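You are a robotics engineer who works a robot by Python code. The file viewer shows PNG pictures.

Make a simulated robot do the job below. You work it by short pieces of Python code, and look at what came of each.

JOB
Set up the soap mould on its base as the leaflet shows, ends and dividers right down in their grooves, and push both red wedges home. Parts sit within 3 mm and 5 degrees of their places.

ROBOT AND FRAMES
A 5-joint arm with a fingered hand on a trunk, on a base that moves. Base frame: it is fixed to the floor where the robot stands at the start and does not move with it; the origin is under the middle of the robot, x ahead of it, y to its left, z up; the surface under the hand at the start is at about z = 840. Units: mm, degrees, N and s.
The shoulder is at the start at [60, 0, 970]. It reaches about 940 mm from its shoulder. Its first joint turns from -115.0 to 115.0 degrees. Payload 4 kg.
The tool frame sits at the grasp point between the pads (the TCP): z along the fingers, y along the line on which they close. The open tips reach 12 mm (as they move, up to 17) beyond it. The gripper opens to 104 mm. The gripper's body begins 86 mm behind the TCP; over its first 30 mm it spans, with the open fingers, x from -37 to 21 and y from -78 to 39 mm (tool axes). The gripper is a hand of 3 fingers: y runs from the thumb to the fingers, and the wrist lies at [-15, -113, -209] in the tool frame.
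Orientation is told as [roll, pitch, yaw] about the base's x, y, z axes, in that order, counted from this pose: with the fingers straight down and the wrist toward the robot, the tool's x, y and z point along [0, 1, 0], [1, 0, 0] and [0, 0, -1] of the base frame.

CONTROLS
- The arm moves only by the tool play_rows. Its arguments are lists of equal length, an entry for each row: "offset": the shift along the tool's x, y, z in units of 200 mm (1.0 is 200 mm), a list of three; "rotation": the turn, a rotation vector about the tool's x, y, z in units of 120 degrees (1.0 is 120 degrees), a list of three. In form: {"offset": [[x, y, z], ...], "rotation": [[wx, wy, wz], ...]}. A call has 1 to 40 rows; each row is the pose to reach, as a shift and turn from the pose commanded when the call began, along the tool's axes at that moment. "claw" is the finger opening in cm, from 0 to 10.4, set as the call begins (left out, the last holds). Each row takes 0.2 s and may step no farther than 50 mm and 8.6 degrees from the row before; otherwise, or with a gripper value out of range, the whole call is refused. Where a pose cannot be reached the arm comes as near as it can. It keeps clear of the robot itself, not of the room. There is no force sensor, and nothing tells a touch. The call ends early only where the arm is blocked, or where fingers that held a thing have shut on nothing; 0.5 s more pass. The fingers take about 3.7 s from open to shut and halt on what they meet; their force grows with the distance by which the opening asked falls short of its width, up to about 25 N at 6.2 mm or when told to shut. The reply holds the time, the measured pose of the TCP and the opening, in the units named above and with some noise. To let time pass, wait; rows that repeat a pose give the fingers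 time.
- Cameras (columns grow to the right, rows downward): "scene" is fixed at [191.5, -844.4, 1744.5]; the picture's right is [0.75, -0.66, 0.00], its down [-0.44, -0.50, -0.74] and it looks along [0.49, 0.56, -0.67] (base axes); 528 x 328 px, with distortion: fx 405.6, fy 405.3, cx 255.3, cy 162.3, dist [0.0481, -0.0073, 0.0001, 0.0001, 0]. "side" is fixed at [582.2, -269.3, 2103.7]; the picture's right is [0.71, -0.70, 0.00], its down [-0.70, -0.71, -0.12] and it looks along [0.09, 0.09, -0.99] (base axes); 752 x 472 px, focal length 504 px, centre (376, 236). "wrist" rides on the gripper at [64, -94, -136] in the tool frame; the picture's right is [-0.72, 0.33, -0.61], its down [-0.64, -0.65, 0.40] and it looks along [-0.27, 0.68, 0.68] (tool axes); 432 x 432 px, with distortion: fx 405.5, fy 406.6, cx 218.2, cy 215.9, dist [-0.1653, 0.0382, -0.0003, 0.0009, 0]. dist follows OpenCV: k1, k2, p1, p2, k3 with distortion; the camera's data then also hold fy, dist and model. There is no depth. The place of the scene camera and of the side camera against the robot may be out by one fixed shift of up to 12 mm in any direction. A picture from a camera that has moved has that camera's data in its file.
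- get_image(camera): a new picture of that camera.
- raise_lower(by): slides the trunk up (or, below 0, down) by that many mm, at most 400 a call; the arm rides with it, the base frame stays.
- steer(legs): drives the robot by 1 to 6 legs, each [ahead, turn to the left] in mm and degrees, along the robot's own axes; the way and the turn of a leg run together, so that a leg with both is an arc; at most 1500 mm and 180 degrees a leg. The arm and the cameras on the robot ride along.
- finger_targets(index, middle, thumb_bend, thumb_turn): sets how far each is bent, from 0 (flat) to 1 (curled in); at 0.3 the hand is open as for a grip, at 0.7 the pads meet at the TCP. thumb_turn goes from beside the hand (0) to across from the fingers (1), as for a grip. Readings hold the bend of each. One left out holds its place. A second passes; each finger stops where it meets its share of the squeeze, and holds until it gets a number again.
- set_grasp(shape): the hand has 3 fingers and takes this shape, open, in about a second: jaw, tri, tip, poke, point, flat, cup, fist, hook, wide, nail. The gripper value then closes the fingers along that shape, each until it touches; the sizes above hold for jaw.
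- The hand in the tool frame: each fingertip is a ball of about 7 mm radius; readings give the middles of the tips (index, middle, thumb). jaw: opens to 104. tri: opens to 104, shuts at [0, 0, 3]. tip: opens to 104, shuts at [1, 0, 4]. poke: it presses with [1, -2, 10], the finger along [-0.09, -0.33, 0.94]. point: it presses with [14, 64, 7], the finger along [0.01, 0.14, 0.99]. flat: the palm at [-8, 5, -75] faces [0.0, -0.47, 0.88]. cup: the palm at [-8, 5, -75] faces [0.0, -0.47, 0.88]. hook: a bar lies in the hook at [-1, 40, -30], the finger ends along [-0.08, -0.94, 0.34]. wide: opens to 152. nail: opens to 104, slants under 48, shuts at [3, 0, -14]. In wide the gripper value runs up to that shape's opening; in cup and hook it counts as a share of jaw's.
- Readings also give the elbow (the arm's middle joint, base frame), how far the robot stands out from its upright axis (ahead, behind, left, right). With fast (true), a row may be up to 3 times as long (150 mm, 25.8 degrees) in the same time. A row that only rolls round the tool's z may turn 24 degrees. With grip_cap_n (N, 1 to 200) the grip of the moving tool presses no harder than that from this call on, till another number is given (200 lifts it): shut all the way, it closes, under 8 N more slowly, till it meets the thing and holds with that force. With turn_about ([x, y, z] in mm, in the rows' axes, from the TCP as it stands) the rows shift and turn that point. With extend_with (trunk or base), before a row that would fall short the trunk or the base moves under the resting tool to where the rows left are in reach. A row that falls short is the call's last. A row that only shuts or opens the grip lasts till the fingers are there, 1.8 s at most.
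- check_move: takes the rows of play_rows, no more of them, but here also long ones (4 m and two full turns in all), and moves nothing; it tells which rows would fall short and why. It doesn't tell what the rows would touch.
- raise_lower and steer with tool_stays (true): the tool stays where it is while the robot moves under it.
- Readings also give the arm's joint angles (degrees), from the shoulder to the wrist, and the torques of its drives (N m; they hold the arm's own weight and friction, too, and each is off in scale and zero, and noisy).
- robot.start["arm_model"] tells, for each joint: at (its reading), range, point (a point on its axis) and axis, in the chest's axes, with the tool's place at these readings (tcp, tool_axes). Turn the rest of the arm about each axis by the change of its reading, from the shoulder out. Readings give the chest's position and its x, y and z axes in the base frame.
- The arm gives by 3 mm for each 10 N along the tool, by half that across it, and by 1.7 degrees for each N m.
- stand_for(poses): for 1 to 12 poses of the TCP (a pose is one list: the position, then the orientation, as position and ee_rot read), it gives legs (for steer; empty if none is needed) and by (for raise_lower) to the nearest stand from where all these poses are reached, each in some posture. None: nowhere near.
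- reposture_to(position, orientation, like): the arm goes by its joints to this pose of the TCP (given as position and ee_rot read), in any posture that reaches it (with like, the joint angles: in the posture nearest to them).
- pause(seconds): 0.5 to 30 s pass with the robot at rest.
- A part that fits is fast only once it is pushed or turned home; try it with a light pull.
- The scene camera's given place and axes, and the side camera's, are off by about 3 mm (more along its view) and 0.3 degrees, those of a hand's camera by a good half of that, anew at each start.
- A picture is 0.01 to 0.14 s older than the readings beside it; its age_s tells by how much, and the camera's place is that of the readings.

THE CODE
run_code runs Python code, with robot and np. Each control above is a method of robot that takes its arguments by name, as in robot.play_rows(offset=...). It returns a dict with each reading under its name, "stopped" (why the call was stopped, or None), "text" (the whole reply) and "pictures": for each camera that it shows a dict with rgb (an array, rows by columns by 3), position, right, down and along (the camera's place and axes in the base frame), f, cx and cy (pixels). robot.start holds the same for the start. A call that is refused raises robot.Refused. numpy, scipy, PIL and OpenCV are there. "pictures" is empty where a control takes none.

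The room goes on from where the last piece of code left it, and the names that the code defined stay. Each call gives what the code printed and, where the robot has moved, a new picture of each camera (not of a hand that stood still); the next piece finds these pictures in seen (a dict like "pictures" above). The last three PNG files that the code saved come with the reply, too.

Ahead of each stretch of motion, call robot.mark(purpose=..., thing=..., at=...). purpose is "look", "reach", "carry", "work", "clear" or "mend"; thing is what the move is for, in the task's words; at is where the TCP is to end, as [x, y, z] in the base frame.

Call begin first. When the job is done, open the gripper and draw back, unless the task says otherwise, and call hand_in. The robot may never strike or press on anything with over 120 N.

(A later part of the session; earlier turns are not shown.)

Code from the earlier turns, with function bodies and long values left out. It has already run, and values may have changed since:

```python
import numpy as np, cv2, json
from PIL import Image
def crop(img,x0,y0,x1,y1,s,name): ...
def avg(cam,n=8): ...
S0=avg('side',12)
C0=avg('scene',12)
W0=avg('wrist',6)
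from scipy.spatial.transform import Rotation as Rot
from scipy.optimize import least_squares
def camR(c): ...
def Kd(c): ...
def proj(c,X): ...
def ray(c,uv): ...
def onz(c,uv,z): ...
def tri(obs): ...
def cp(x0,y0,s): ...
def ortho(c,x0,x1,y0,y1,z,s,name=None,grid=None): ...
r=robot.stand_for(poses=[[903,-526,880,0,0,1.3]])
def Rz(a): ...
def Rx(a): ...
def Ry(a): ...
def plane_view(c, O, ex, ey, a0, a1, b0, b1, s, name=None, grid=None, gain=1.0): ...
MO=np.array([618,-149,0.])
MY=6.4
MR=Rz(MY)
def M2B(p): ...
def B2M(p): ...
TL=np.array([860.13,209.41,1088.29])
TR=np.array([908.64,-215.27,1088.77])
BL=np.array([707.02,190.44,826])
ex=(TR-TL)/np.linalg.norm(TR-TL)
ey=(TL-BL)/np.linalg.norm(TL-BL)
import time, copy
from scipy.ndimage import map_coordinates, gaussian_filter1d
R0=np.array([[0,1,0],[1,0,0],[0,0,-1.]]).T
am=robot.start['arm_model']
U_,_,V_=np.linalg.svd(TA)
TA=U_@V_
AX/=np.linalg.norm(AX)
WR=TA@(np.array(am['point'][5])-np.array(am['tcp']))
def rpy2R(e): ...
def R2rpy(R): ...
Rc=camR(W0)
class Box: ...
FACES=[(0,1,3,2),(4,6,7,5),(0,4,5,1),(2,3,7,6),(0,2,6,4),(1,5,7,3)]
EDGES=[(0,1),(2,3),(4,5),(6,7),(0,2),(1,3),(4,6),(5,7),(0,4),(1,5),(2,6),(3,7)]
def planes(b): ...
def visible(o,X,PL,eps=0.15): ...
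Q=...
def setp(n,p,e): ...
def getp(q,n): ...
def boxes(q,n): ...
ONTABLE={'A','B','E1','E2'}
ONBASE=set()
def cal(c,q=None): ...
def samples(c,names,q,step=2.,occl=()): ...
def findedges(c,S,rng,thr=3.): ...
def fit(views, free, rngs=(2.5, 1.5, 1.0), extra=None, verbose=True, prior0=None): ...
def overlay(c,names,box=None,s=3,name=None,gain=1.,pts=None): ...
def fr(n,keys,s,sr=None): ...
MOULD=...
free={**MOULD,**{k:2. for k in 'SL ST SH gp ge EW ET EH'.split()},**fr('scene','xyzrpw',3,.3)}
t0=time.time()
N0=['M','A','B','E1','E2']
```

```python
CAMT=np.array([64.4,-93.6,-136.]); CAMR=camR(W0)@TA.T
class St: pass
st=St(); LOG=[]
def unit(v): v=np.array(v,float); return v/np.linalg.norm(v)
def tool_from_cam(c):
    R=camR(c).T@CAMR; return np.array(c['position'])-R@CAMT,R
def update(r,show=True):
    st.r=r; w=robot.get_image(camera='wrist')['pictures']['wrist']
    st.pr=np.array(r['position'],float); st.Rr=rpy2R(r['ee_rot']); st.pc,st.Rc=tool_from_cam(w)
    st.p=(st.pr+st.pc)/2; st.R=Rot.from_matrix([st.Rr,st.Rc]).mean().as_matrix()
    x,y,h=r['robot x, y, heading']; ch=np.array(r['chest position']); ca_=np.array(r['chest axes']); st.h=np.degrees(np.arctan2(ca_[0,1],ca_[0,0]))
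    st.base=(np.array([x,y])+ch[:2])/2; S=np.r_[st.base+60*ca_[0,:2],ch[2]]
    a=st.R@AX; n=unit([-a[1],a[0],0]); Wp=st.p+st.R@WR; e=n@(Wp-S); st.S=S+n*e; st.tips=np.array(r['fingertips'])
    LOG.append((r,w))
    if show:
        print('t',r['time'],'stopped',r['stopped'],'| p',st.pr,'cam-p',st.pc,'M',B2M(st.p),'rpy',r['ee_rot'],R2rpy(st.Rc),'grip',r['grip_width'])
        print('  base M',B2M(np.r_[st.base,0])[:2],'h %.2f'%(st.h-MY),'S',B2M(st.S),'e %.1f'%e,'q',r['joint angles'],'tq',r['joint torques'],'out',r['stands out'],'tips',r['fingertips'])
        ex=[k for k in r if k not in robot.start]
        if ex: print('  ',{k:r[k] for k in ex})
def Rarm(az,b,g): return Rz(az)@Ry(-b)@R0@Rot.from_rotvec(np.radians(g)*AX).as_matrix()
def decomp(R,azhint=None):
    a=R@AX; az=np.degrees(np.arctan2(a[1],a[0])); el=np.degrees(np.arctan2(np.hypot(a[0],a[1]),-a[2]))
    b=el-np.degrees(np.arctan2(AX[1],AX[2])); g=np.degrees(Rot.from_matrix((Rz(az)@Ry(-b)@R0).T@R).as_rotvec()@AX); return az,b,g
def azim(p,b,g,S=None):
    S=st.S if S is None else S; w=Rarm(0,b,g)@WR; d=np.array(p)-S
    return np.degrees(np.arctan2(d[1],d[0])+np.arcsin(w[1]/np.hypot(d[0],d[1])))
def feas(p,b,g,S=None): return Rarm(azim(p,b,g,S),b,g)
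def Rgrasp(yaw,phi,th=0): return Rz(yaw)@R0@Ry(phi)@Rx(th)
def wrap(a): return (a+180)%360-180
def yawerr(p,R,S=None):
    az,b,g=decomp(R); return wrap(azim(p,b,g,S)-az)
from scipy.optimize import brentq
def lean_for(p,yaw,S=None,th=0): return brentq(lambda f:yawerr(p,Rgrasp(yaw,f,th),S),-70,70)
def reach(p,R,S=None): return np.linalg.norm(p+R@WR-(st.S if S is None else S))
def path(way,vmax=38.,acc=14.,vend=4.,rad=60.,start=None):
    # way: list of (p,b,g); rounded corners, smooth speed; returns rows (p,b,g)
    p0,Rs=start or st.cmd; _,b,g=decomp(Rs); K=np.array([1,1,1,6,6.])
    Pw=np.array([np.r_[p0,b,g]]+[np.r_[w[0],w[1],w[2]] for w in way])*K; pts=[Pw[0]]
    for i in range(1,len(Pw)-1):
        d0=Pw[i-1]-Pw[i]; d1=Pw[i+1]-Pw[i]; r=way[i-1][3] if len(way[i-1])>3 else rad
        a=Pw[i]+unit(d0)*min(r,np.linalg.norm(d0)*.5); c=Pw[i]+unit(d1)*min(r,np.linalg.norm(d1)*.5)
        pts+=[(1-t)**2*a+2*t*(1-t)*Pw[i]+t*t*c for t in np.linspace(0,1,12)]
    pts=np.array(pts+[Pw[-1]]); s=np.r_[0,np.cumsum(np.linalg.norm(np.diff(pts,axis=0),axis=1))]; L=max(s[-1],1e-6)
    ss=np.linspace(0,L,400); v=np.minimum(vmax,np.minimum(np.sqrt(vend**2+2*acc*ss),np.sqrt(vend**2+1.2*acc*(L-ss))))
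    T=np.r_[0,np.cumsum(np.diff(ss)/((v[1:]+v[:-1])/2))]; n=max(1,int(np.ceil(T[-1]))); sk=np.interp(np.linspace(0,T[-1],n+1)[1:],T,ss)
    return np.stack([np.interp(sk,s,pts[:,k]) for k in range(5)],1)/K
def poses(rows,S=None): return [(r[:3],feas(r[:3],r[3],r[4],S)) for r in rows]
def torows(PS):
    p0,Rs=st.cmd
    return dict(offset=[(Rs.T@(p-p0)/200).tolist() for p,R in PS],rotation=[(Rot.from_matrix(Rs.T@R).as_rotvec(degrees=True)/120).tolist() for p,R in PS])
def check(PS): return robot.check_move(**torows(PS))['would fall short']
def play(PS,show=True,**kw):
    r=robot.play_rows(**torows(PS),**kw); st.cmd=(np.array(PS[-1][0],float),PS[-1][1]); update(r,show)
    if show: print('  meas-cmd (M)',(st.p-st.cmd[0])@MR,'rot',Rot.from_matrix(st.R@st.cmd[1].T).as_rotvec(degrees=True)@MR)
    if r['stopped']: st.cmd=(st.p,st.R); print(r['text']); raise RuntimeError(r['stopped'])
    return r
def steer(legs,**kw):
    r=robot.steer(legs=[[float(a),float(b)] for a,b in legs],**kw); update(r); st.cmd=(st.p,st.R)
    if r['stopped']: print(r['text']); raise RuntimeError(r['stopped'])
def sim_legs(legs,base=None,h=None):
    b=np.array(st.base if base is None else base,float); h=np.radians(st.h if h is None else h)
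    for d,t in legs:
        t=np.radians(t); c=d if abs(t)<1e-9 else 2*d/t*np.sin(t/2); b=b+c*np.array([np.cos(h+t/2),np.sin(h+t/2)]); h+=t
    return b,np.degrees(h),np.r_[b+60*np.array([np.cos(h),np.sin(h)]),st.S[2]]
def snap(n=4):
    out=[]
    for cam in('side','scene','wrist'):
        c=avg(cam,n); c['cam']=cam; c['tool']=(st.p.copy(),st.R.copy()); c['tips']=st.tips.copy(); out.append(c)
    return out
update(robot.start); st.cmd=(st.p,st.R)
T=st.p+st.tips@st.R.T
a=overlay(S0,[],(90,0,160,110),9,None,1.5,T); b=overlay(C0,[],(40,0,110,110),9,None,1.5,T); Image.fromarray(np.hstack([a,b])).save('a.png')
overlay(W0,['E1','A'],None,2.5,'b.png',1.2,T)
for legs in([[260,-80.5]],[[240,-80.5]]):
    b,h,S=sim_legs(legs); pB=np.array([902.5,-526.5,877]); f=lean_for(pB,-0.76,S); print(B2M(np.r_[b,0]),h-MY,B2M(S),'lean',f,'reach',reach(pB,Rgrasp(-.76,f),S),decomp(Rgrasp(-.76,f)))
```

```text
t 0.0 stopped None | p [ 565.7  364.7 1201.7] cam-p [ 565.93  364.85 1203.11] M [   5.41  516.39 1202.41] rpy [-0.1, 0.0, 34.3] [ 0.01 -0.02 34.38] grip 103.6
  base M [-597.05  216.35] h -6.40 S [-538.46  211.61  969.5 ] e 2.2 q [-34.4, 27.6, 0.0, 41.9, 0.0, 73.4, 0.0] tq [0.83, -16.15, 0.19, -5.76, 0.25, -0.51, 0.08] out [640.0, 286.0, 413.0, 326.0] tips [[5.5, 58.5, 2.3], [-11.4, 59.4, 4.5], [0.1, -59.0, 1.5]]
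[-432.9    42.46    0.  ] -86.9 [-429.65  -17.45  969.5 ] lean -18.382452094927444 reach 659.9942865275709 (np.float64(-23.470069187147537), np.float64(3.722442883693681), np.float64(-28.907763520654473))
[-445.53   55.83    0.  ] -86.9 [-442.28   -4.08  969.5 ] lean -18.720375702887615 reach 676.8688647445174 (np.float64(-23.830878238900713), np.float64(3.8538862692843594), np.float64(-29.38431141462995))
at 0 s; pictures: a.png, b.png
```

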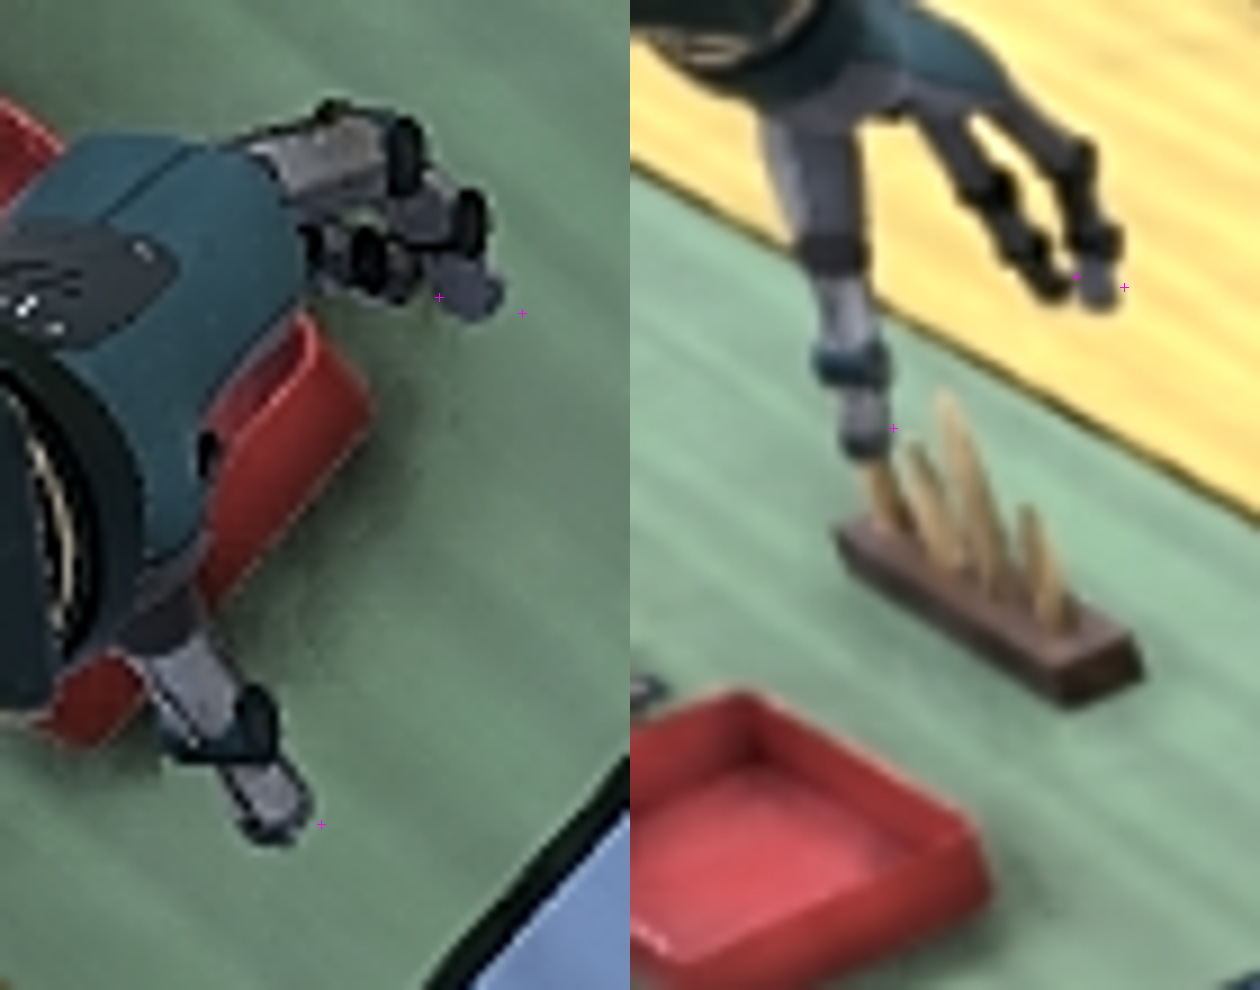

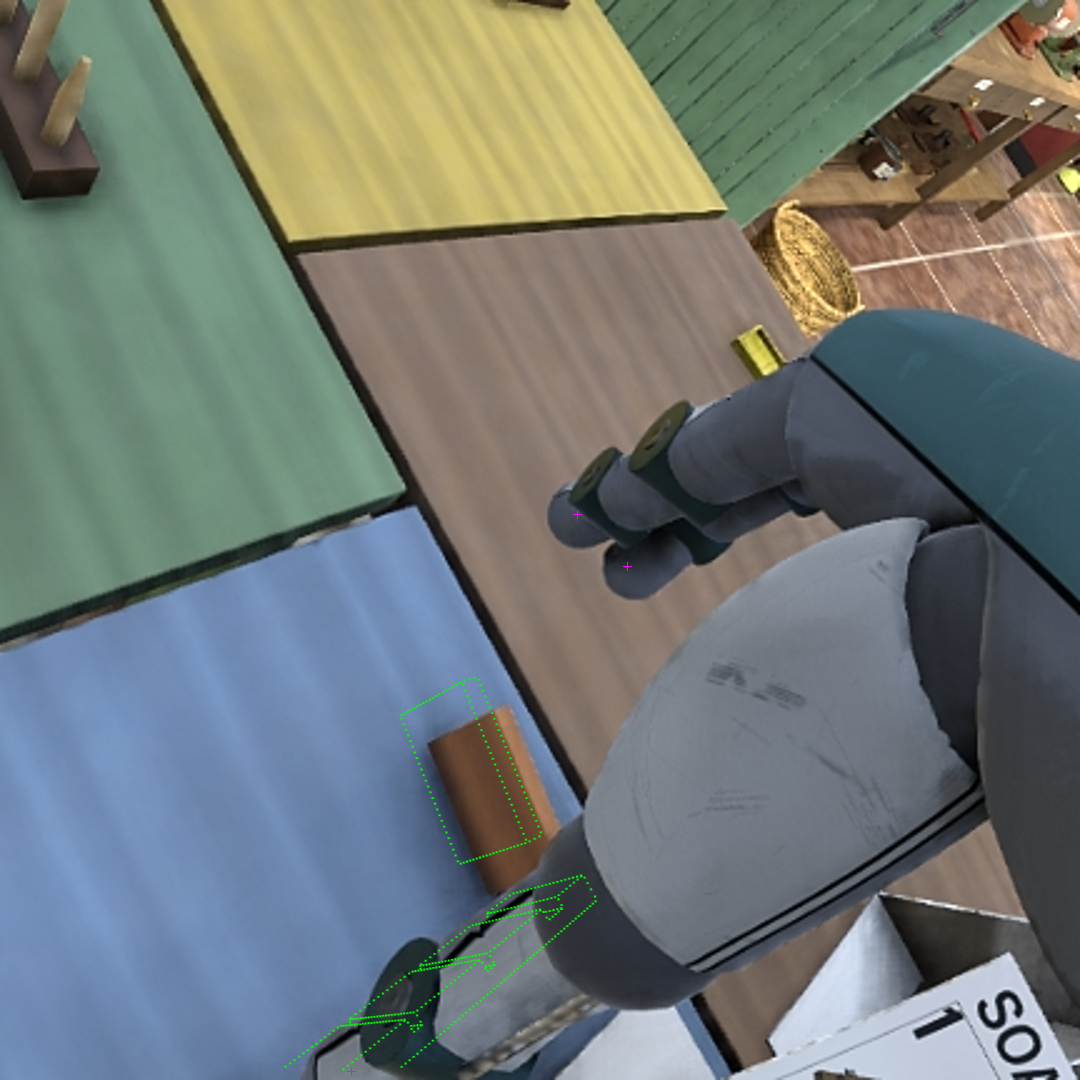

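```python
PO=[]  # (picture, 3D point, pixel, sigma)
for X,uv in zip(T,[(392,277),(475,292),(275,810)]): PO.append((S0,X.copy(),np.array([90+uv[0]/9,uv[1]/9]),.5))
for X,uv in zip(T,[(422,280),(468,290),(235,436)]): PO.append((C0,X.copy(),np.array([40+uv[0]/9,uv[1]/9]),.5))
robot.mark(purpose='reach',thing='side board',at=[902,-541,880])
steer([[260,-80.5]])
V1=snap()
overlay(V1[2],['B','D1','D2','D3','D4'],None,2.5,'a.png',1.2)
```

```text
t 4.0 stopped None | p [ 641.8 -650.8 1202.5] cam-p [ 640.66 -648.13 1202.26] M [ -32.7  -499.93 1202.38] rpy [0.0, 0.0, -45.8] [  0.02   0.01 -45.72] grip 103.6
  base M [-432.38   43.62] h -86.52 S [-428.1   -15.78  969.9 ] e 0.8 q [-34.4, 27.7, 0.0, 41.8, 0.0, 73.5, 0.0] tq [0.97, -16.27, 0.14, -5.62, 0.26, -0.48, 0.07] out [640.0, 286.0, 413.0, 326.0] tips [[5.5, 58.5, 2.3], [-11.4, 59.4, 4.5], [0.1, -59.0, 1.5]]
   {'cut short': 'leg 1'}
at 4 s; pictures: scene, wrist, side, a.png
```

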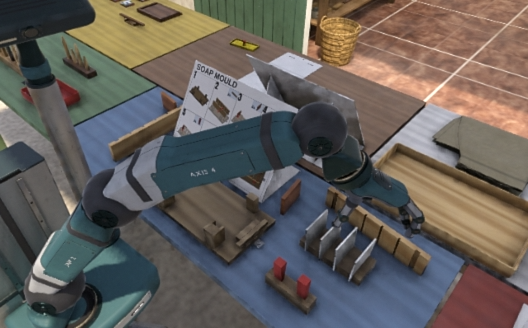

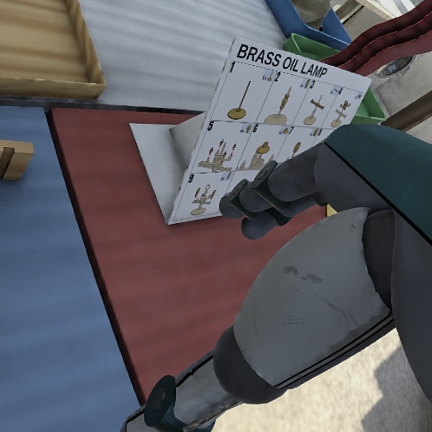

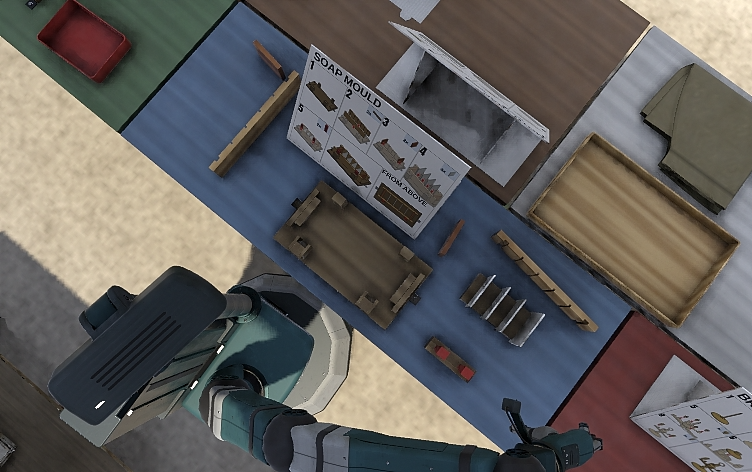

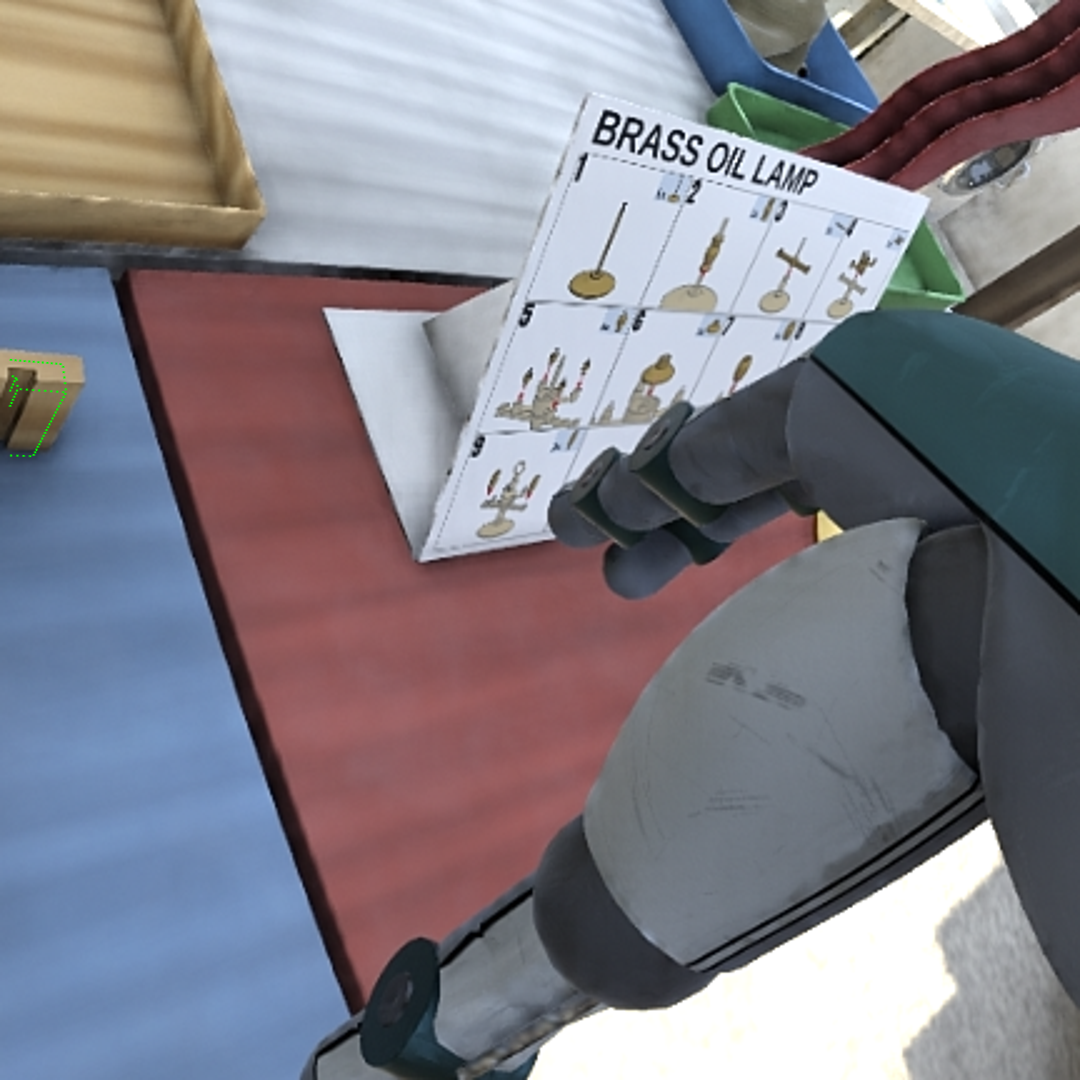

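```python
print(st.r['text'])
S1=V1[0]
for uv in[(0,340),(45,388),(118,468)]:
    print(uv,[B2M(onz(S1,uv,z))[:2] for z in(0,750,900)])
print('head',[B2M(onz(S1,uv,1450))[:2] for uv in[(178,266),(226,300),(50,385),(95,425)]])
T=st.p+st.tips@st.R.T
a=overlay(S1,[],(490,380,620,472),7,None,1.5,T); b=overlay(V1[1],[],(310,160,440,252),7,None,1.5,T); Image.fromarray(np.vstack([a,b])).save('a.png')
overlay(S1,[],(0,200,380,472),3.5,'b.png',1.6)
```

```text
time: 4.0
position: [641.8, -650.8, 1202.5]
ee_rot: [0.0, 0.0, -45.8]
grip_width: 103.6
shape: jaw
bend: [0.3, 0.3, 0.3, 0.97]
fingertips: [[5.5, 58.5, 2.3], [-11.4, 59.4, 4.5], [0.1, -59.0, 1.5]]
joint angles: [-34.4, 27.7, 0.0, 41.8, 0.0, 73.5, 0.0]
joint torques: [0.97, -16.27, 0.14, -5.62, 0.26, -0.48, 0.07]
elbow: [328.6, -351.0, 1251.2]
trunk travel left (down, up): [-483.0, 507.0]
robot x, y, heading: [181.6, -152.8, -80.2]
stands out: [640.0, 286.0, 413.0, 326.0]
chest position: [185.3, -154.9, 969.9]
chest axes: [[0.1716, -0.9852, -0.0002], [0.9852, 0.1716, -0.0001], [0.0002, -0.0002, 1.0]]
cut short: leg 1
(0, 340) [array([-1154.28,   973.23]), array([-760.23,  585.06]), array([-681.42,  507.43])]
(45, 388) [array([-1176.89,   697.58]), array([-774.77,  407.68]), array([-694.35,  349.7 ])]
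(118, 468) [array([-1218.47,   257.86]), array([-801.53,  124.73]), array([-718.15,   98.11])]
head [array([-179.12,  109.57]), array([-172.86,   32.43]), array([-392.83,  134.76]), array([-392.72,   57.54])]
at 4 s; pictures: a.png, b.png
```

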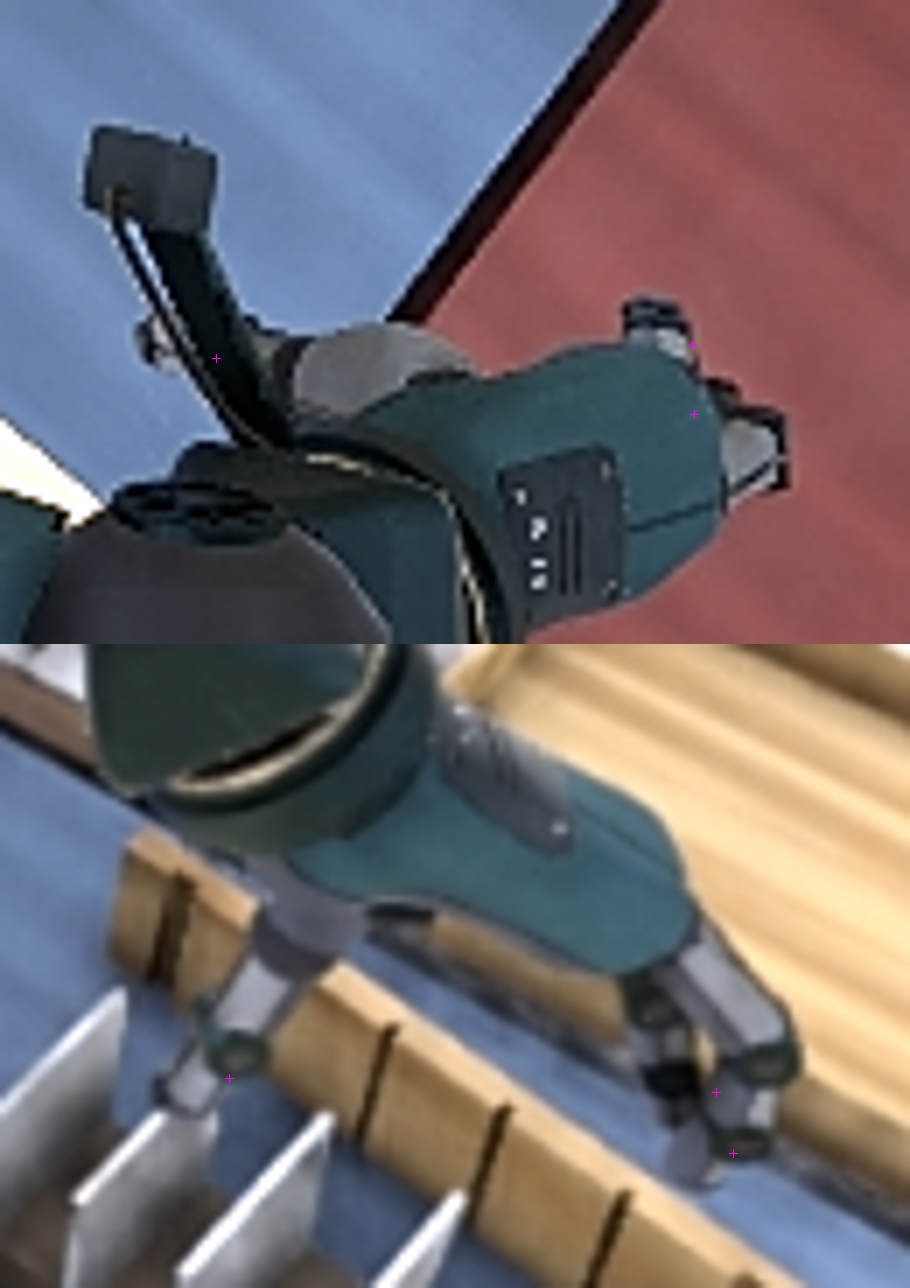

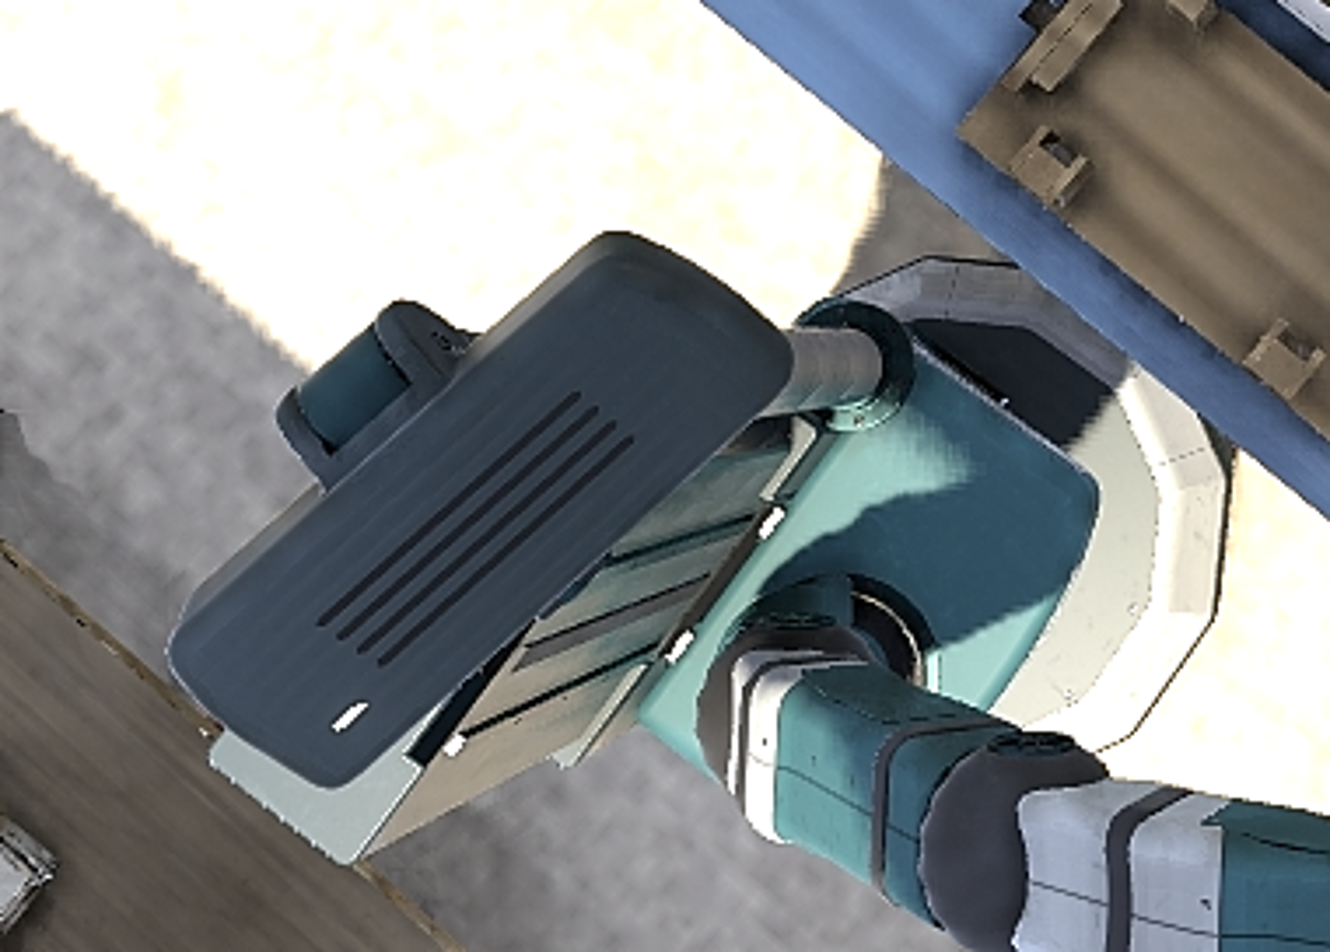

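```python
PO.append((V1[1],T[2].copy(),np.array([336.4,224.]),.8)); PO.append((V1[1],T[1].copy(),np.array([409,234.1]),.8))
def polymask(polys,s=2.5,grow=4):
    m=np.zeros((432,432),np.uint8)
    for p in polys: cv2.fillPoly(m,[(np.array(p)/s).astype(np.int32)],1)
    return cv2.dilate(m,np.ones((2*grow+1,)*2,np.uint8))>0
MOPEN=polymask([[(545,510),(600,445),(680,400),(810,355),(870,305),(1080,350),(1080,870),(980,850),(700,975),(640,1010),(540,1080),(305,1080),(360,1020),(400,940),(530,880),(590,780),(700,630),(760,560),(640,600),(600,585)]])
W0['mask']=MOPEN; V1[2]['mask']=MOPEN
LEAF=Box('L',np.c_[ex,ey,np.cross(ex,ey)],BL+[0,-14,0],[-3,0,-4],[432,308,2])
def camprior(q):
    # one shared shift (sigma 7) plus each camera's own error
    ts=camR(S0).T@getp(q,'side')[0]; tc=camR(C0).T@getp(q,'scene')[0]
    r=[(ts-tc)/4.,(ts+tc)/2/7.]
    for c,X,uv,s in PO: r.append((proj(cal(c,q),X)[0]-uv)/s)
    return np.concatenate(r)
def shift_world(d):
    d=np.array(d,float)
    for c in(S0,C0):
        t=camR(c)@d
        for k,v in zip('xyz',t): Q[c['cam']+'.'+k]+=v
    Q['mx']+=d[0];Q['my']+=d[1];Q['zt']+=d[2]
    for n in PARTS:
        for k,v in zip('xyz',d): Q[n+'.'+k]+=v
PARTS=['A','B','E1','E2','D1','D2','D3','D4','W1','W2']
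bE=boxes(Q,'E1')[0].V; bB=boxes(Q,'B')
print(bE[[2,7]],bB[0].V[3],bB[-1].V[6])
wo=[(W0,bE[2],(428/2.5,743/2.5)),(W0,bE[7],(510/2.5,706/2.5)),(V1[2],bB[0].V[3],(83/2.5,356/2.5)),(V1[2],bB[-1].V[6],(52/2.5,449/2.5))]
s=least_squares(lambda d:np.concatenate([proj(c,X+d)[0]-uv for c,X,uv in wo]),[0,-10,0]); print('shift',s.x,s.fun)
shift_world(s.x)
CAMS={**fr('side','xyzrpw',30,.25),**fr('scene','xyzrpw',30,.25),**fr('wrist','xyzrpw',1.2,.15)}; Z={k:0. for k in CAMS}
for c in(S0,C0): c['occl']=[LEAF]
DIMS={k:2. for k in 'SL ST SH gp ge EW ET EH'.split()}
free={**MOULD,**DIMS,**CAMS,'zt':20,'mx':20,'my':20}
for n in('A','B','E1','E2'): free.update(fr(n,'xyw',20))
VIEWS=[(S0,N0),(C0,N0),(W0,['E1']),(V1[2],['B'])]
fit(VIEWS,free,(2,1.2,1),camprior,prior0=Z); print(camprior(Q))
Image.fromarray(np.hstack([overlay(W0,['E1'],(150,260,250,370),6),overlay(V1[2],['B'],(0,110,100,220),6)])).save('a.png')
```

```text
[[809.7  405.62 829.14]
 [821.44 405.19 896.43]] [ 908.55 -688.1   896.96] [ 892.28 -687.89  829.14]
shift [ 20.06 -19.27 -17.16] [-1.96 -0.31 -4.56  0.27  1.21 -1.72  1.51 -3.65]
zt=837.99(1.33) mx=623.39(0.80) my=-160.35(0.69) myaw=6.49(0.08) bh=16.38(0.57) bu=95.22(0.18) bv=180.19(0.31) ph=55.13(0.62) pu0=68.60(0.39) pu1=89.83(0.42) pv=104.32(0.19) pw=15.02(0.28) sh=13.59(0.60) iu0=-31.00(0.48) iu1=51.20(0.64) iv=142.55(0.28) ov0=161.18(0.41) ov1=174.26(0.29) ou0=-47.71(0.64) ou1=67.75(0.77) ku0=-90.08(0.41) ku1=-50.70(0.26) kum=-63.83(0.34) kw0=13.10(0.36) kw1=20.01(0.25) SL=160.22(0.27) ST=8.04(0.09) SH=68.48(0.45) gp=52.02(0.14) ge=130.31(0.23) EW=47.05(0.44) ET=5.87(0.13) EH=69.49(0.54) side.x=3.85(2.23) side.y=2.14(2.03) side.z=0.56(0.99) side.r=-0.01(0.10) side.p=0.32(0.10) side.w=-0.07(0.06) scene.x=4.88(1.67) scene.y=0.80(1.52) scene.z=-2.81(1.21) scene.r=0.33(0.08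) scene.p=0.24(0.08) scene.w=-0.08(0.06) wrist.x=-0.85(1.01) wrist.y=-1.55(0.98) wrist.z=0.67(1.11) wrist.r=0.21(0.11) wrist.p=-0.09(0.11) wrist.w=0.20(0.11) A.x=678.48(0.73) A.y=240.03(0.93) A.w=96.26(0.12) B.x=906.65(1.27) B.y=-533.90(0.80) B.w=179.30(0.09) E1.x=817.12(0.82) E1.y=341.06(1.08) E1.w=-2.15(0.33) E2.x=820.82(1.15) E2.y=-305.02(0.78) E2.w=-75.90(0.31)
n,med|r| [(1659, 0.13), (1317, 0.14), (54, 0.1), (61, 0.12)]
[-0.16  0.26 -0.53  0.23 -0.67  0.03 -0.4   0.19 -0.19  0.5  -0.83 -0.97 -0.4   0.83  0.07  1.05 -0.12 -0.22  1.28 -0.37  0.15  0.71]
at 4 s; pictures: a.png
```

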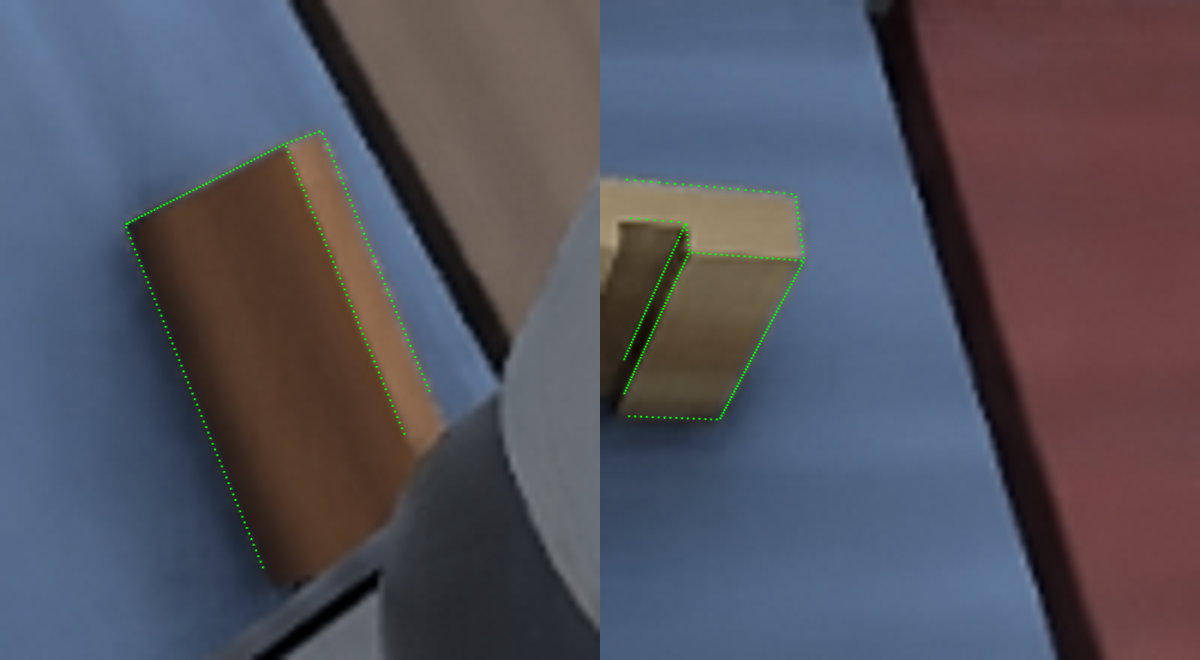

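```python
for n in PARTS[4:]:
    for k,v in zip('xyz',np.array([5,-8,13.])-s.x): Q[n+'.'+k]+=v
MO=np.array([623.4,-160.4,0.]); MY=6.5; MR=Rz(MY)
pB=np.array([Q['B.x'],Q['B.y'],889.]); f=lean_for(pB,Q['B.w']-180); RB=Rgrasp(Q['B.w']-180,f); _,bB_,gB_=decomp(RB); print(f,bB_,gB_,reach(pB,RB),reach(pB+[0,0,70],RB))
mid=st.p+0.42*(pB+[0,0,110]-st.p)
PS=poses(path([(mid,bB_*.8,gB_*.8)])); print(len(PS),check(PS), check(poses(path([(mid,bB_,gB_),(pB+[-10,0,100],bB_,gB_),(pB,bB_,gB_)]))))
robot.mark(purpose='reach',thing='side board',at=pB.tolist())
play(PS,claw=4.6)
V2=snap()
overlay(V2[2],['B','D1','D2','D3','D4','E2'],None,2.5,'a.png',1.2,st.p+st.tips@st.R.T)
```

```text
-18.906665833682492 3.9271835641436397 -29.645936750743147 667.4074754263409 683.6702937576168
Traceback (most recent call last):
  File "code12", line 7, in <module>
    PS=poses(path([(mid,bB_*.8,gB_*.8)])); print(len(PS),check(PS), check(poses(path([(mid,bB_,gB_),(pB+[-10,0,100],bB_,gB_),(pB,bB_,gB_)]))))
                                                         ~~~~~^^^^
  File "code8", line 52, in check
    def check(PS): return robot.check_move(**torows(PS))['would fall short']
                          ~~~~~~~~~~~~~~~~~~~~~~~~~~~~~~^^^^^^^^^^^^^^^^^^^^
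KeyError: 'would fall short'
at 4 s; pictures: scene, wrist, side
```

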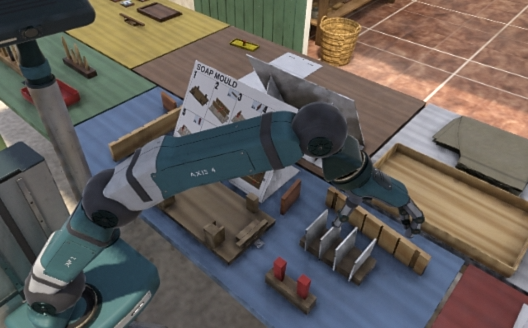

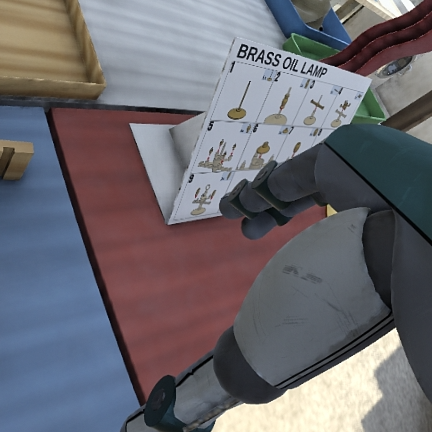

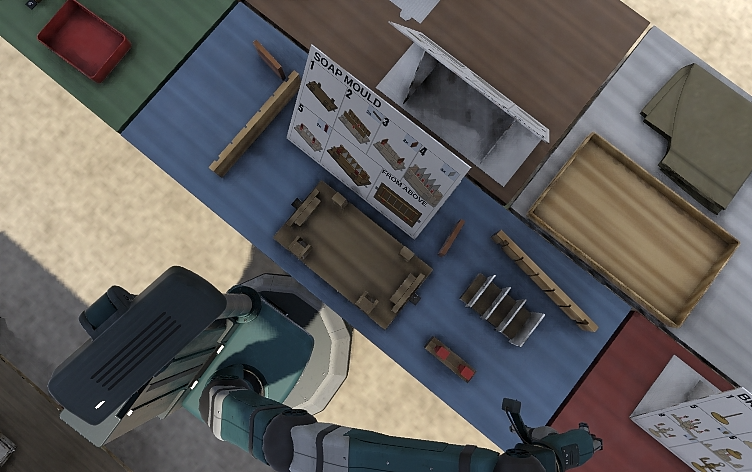

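```python
def check(PS): return robot.check_move(**torows(PS)).get('would fall short')
print(robot.check_move(**torows(PS))['text'])
PS2=poses(path([(mid,bB_*.8,gB_*.8),(pB+[-5,0,70],bB_,gB_),(pB,bB_,gB_)])); print(len(PS),len(PS2),robot.check_move(**torows(PS2))['text'])
```

```text
every row is in reach
fingertips at the last pose, as now bent (base frame): [[810.0, -613.0, 1114.0], [806.0, -629.0, 1117.0], [696.0, -586.0, 1115.0]]
9 17 every row is in reach
fingertips at the last pose, as now bent (base frame): [[964.0, -531.0, 885.0], [965.0, -547.0, 889.0], [847.0, -535.0, 888.0]]
at 4 s; pictures: scene, wrist, side
```

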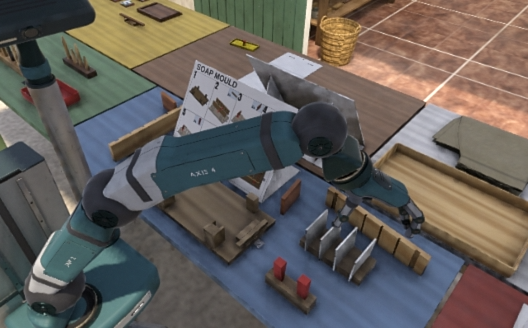

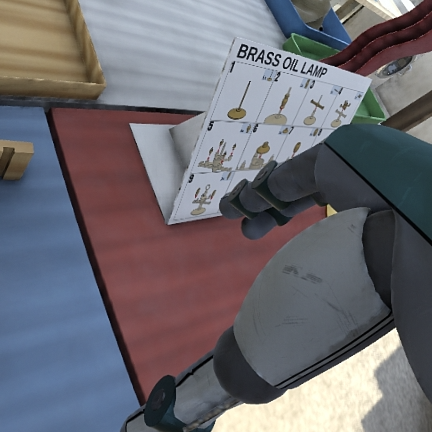

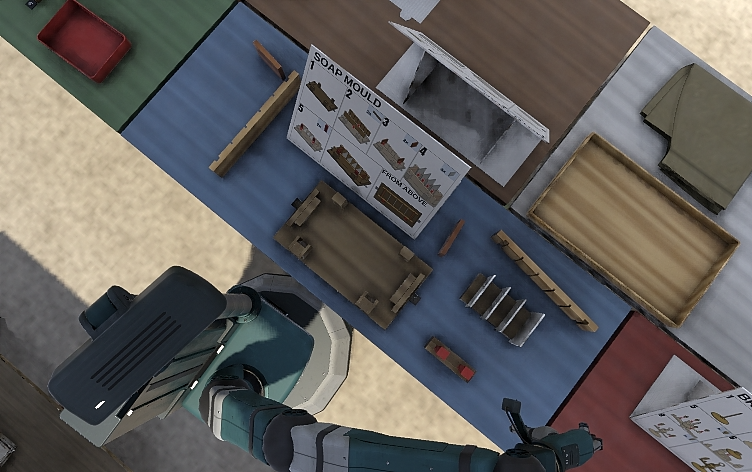

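```python
robot.mark(purpose='reach',thing='side board',at=pB.tolist())
play(PS,claw=4.6)
V2=snap()
overlay(V2[2],['B','D1','D2','D3','D4','E2'],None,2.5,'a.png',1.2,st.p+st.tips@st.R.T)
```

```text
t 6.3 stopped None | p [ 752.6 -601.1 1116.2] cam-p [ 753.18 -601.13 1116.86] M [  78.77 -452.54 1116.53] rpy [-14.9, -0.7, -16.2] [-14.93  -0.77 -16.27] grip 45.7
  base M [-436.37   56.36] h -86.63 S [-432.37   -2.99  969.9 ] e 0.7 q [-45.3, 31.5, 0.0, 51.2, 0.0, 57.1, -23.5] tq [0.41, -17.34, 0.24, -6.19, 0.28, -0.45, 0.05] out [577.0, 286.0, 543.0, 326.0] tips [[5.8, 30.1, 3.9], [-10.9, 30.4, 3.7], [0.2, -29.5, 2.7]]
   {"joints allow a turn about the tool's z of": [0.0, 0.0]}
  meas-cmd (M) [ 0.16 -0.21 -0.43] rot [ 0.07 -0.12 -0.17]
at 6 s; pictures: scene, wrist, side, a.png
```

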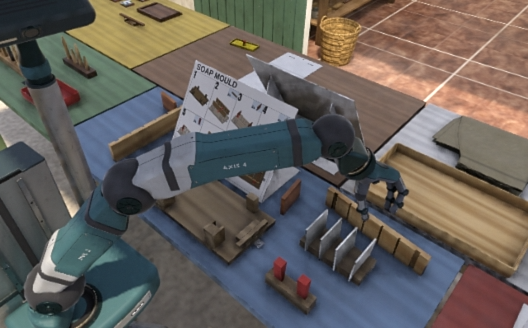

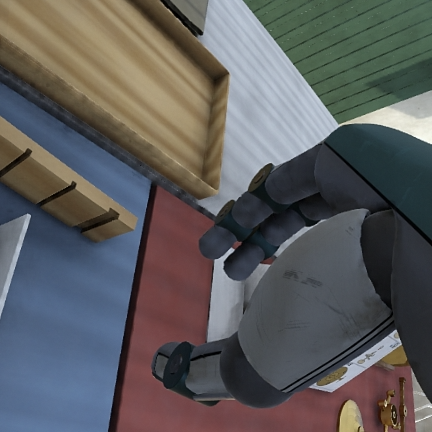

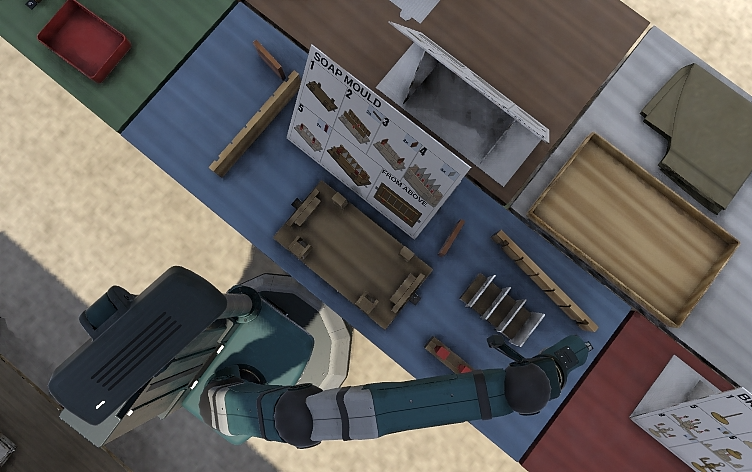

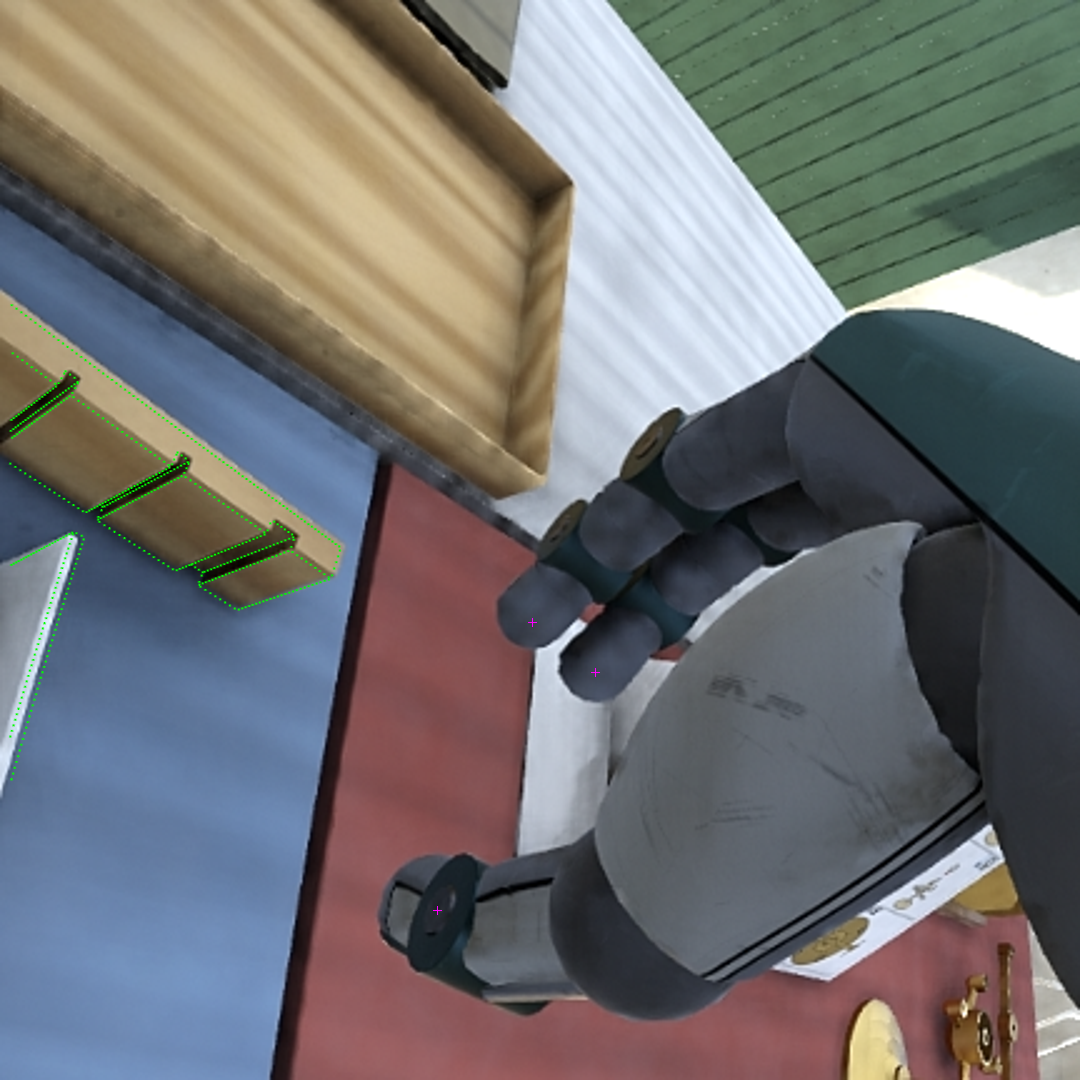

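```python
MHALF=polymask([[(495,605),(540,545),(575,498),(620,470),(675,405),(810,355),(870,305),(1080,350),(1080,1000),(990,835),(730,985),(660,1022),(530,1017),(410,970),(375,915),(415,855),(550,850),(595,825),(620,750),(660,680),(600,705),(555,670),(505,640)]])
V2[2]['mask']=MHALF
play(poses(path([(pB+[-8,-3,85],bB_,gB_),(pB+[0,0,45],bB_,gB_)])))
V3=snap(); V3[2]['mask']=MHALF
VIEWS+=[(V2[2],['B']),(V3[2],['B'])]
free.update({'gd':1,'gw':1,'gew':1})
fit(VIEWS,free,(2,1.2,1),camprior,prior0=Z)
overlay(V3[2],['B','D1','D2','D3','D4','E2'],None,2.5,'a.png',1.2,st.p+st.tips@st.R.T)
```

```text
t 8.5 stopped None | p [ 906.8 -534.9  933.9] cam-p [ 907.93 -532.5   933.98] M [ 239.88 -403.04  933.94] rpy [-18.9, 0.1, -0.6] [-18.88  -0.01  -0.65] grip 45.7
  base M [-436.27   56.4 ] h -86.63 S [-432.72   -3.47  969.9 ] e 0.0 q [-56.2, 54.6, 0.0, 41.1, 0.0, 43.3, -29.6] tq [1.25, -21.79, 0.18, -6.67, 0.27, -0.52, 0.03] out [526.0, 286.0, 712.0, 326.0] tips [[5.8, 30.1, 3.9], [-10.9, 30.4, 3.7], [0.2, -29.5, 2.7]]
   {"joints allow a turn about the tool's z of": [0.0, 0.0]}
  meas-cmd (M) [ 0.73  0.12 -0.06] rot [0.02 0.04 0.08]
zt=841.12(0.96) mx=621.69(0.50) my=-162.50(0.53) myaw=6.49(0.06) bh=16.62(0.54) bu=95.08(0.17) bv=179.94(0.29) ph=55.04(0.61) pu0=68.59(0.38) pu1=89.82(0.42) pv=104.20(0.19) pw=14.99(0.28) sh=13.47(0.60) iu0=-30.92(0.47) iu1=51.15(0.64) iv=142.37(0.27) ov0=160.96(0.40) ov1=174.04(0.27) ou0=-47.63(0.65) ou1=67.66(0.77) ku0=-89.86(0.40) ku1=-50.57(0.27) kum=-63.64(0.35) kw0=13.22(0.37) kw1=19.96(0.26) SL=159.97(0.22) ST=7.97(0.07) SH=68.98(0.35) gp=52.15(0.09) ge=130.03(0.18) EW=47.13(0.40) ET=5.82(0.13) EH=68.98(0.49) side.x=5.24(2.15) side.y=0.02(1.80) side.z=-1.57(0.78) side.r=-0.22(0.09) side.p=0.27(0.10) side.w=-0.06(0.04) scene.x=4.55(1.54) scene.y=-0.58(1.48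) scene.z=-5.71(1.02) scene.r=0.29(0.07) scene.p=0.26(0.07) scene.w=-0.09(0.04) wrist.x=-0.30(0.78) wrist.y=0.08(0.68) wrist.z=2.70(0.78) wrist.r=0.13(0.05) wrist.p=-0.10(0.06) wrist.w=0.03(0.06) A.x=676.78(0.57) A.y=236.97(0.68) A.w=96.19(0.10) B.x=904.63(0.70) B.y=-535.67(0.65) B.w=179.39(0.06) E1.x=815.09(0.64) E1.y=338.39(0.91) E1.w=-2.01(0.32) E2.x=819.07(0.80) E2.y=-306.93(0.60) E2.w=-75.90(0.31) gd=6.24(0.19) gw=2.74(0.08) gew=6.84(0.12)
n,med|r| [(1661, 0.13), (1319, 0.14), (54, 0.1), (48, 0.2), (280, 0.12), (125, 0.3)]
at 9 s; pictures: scene, wrist, side, a.png
```

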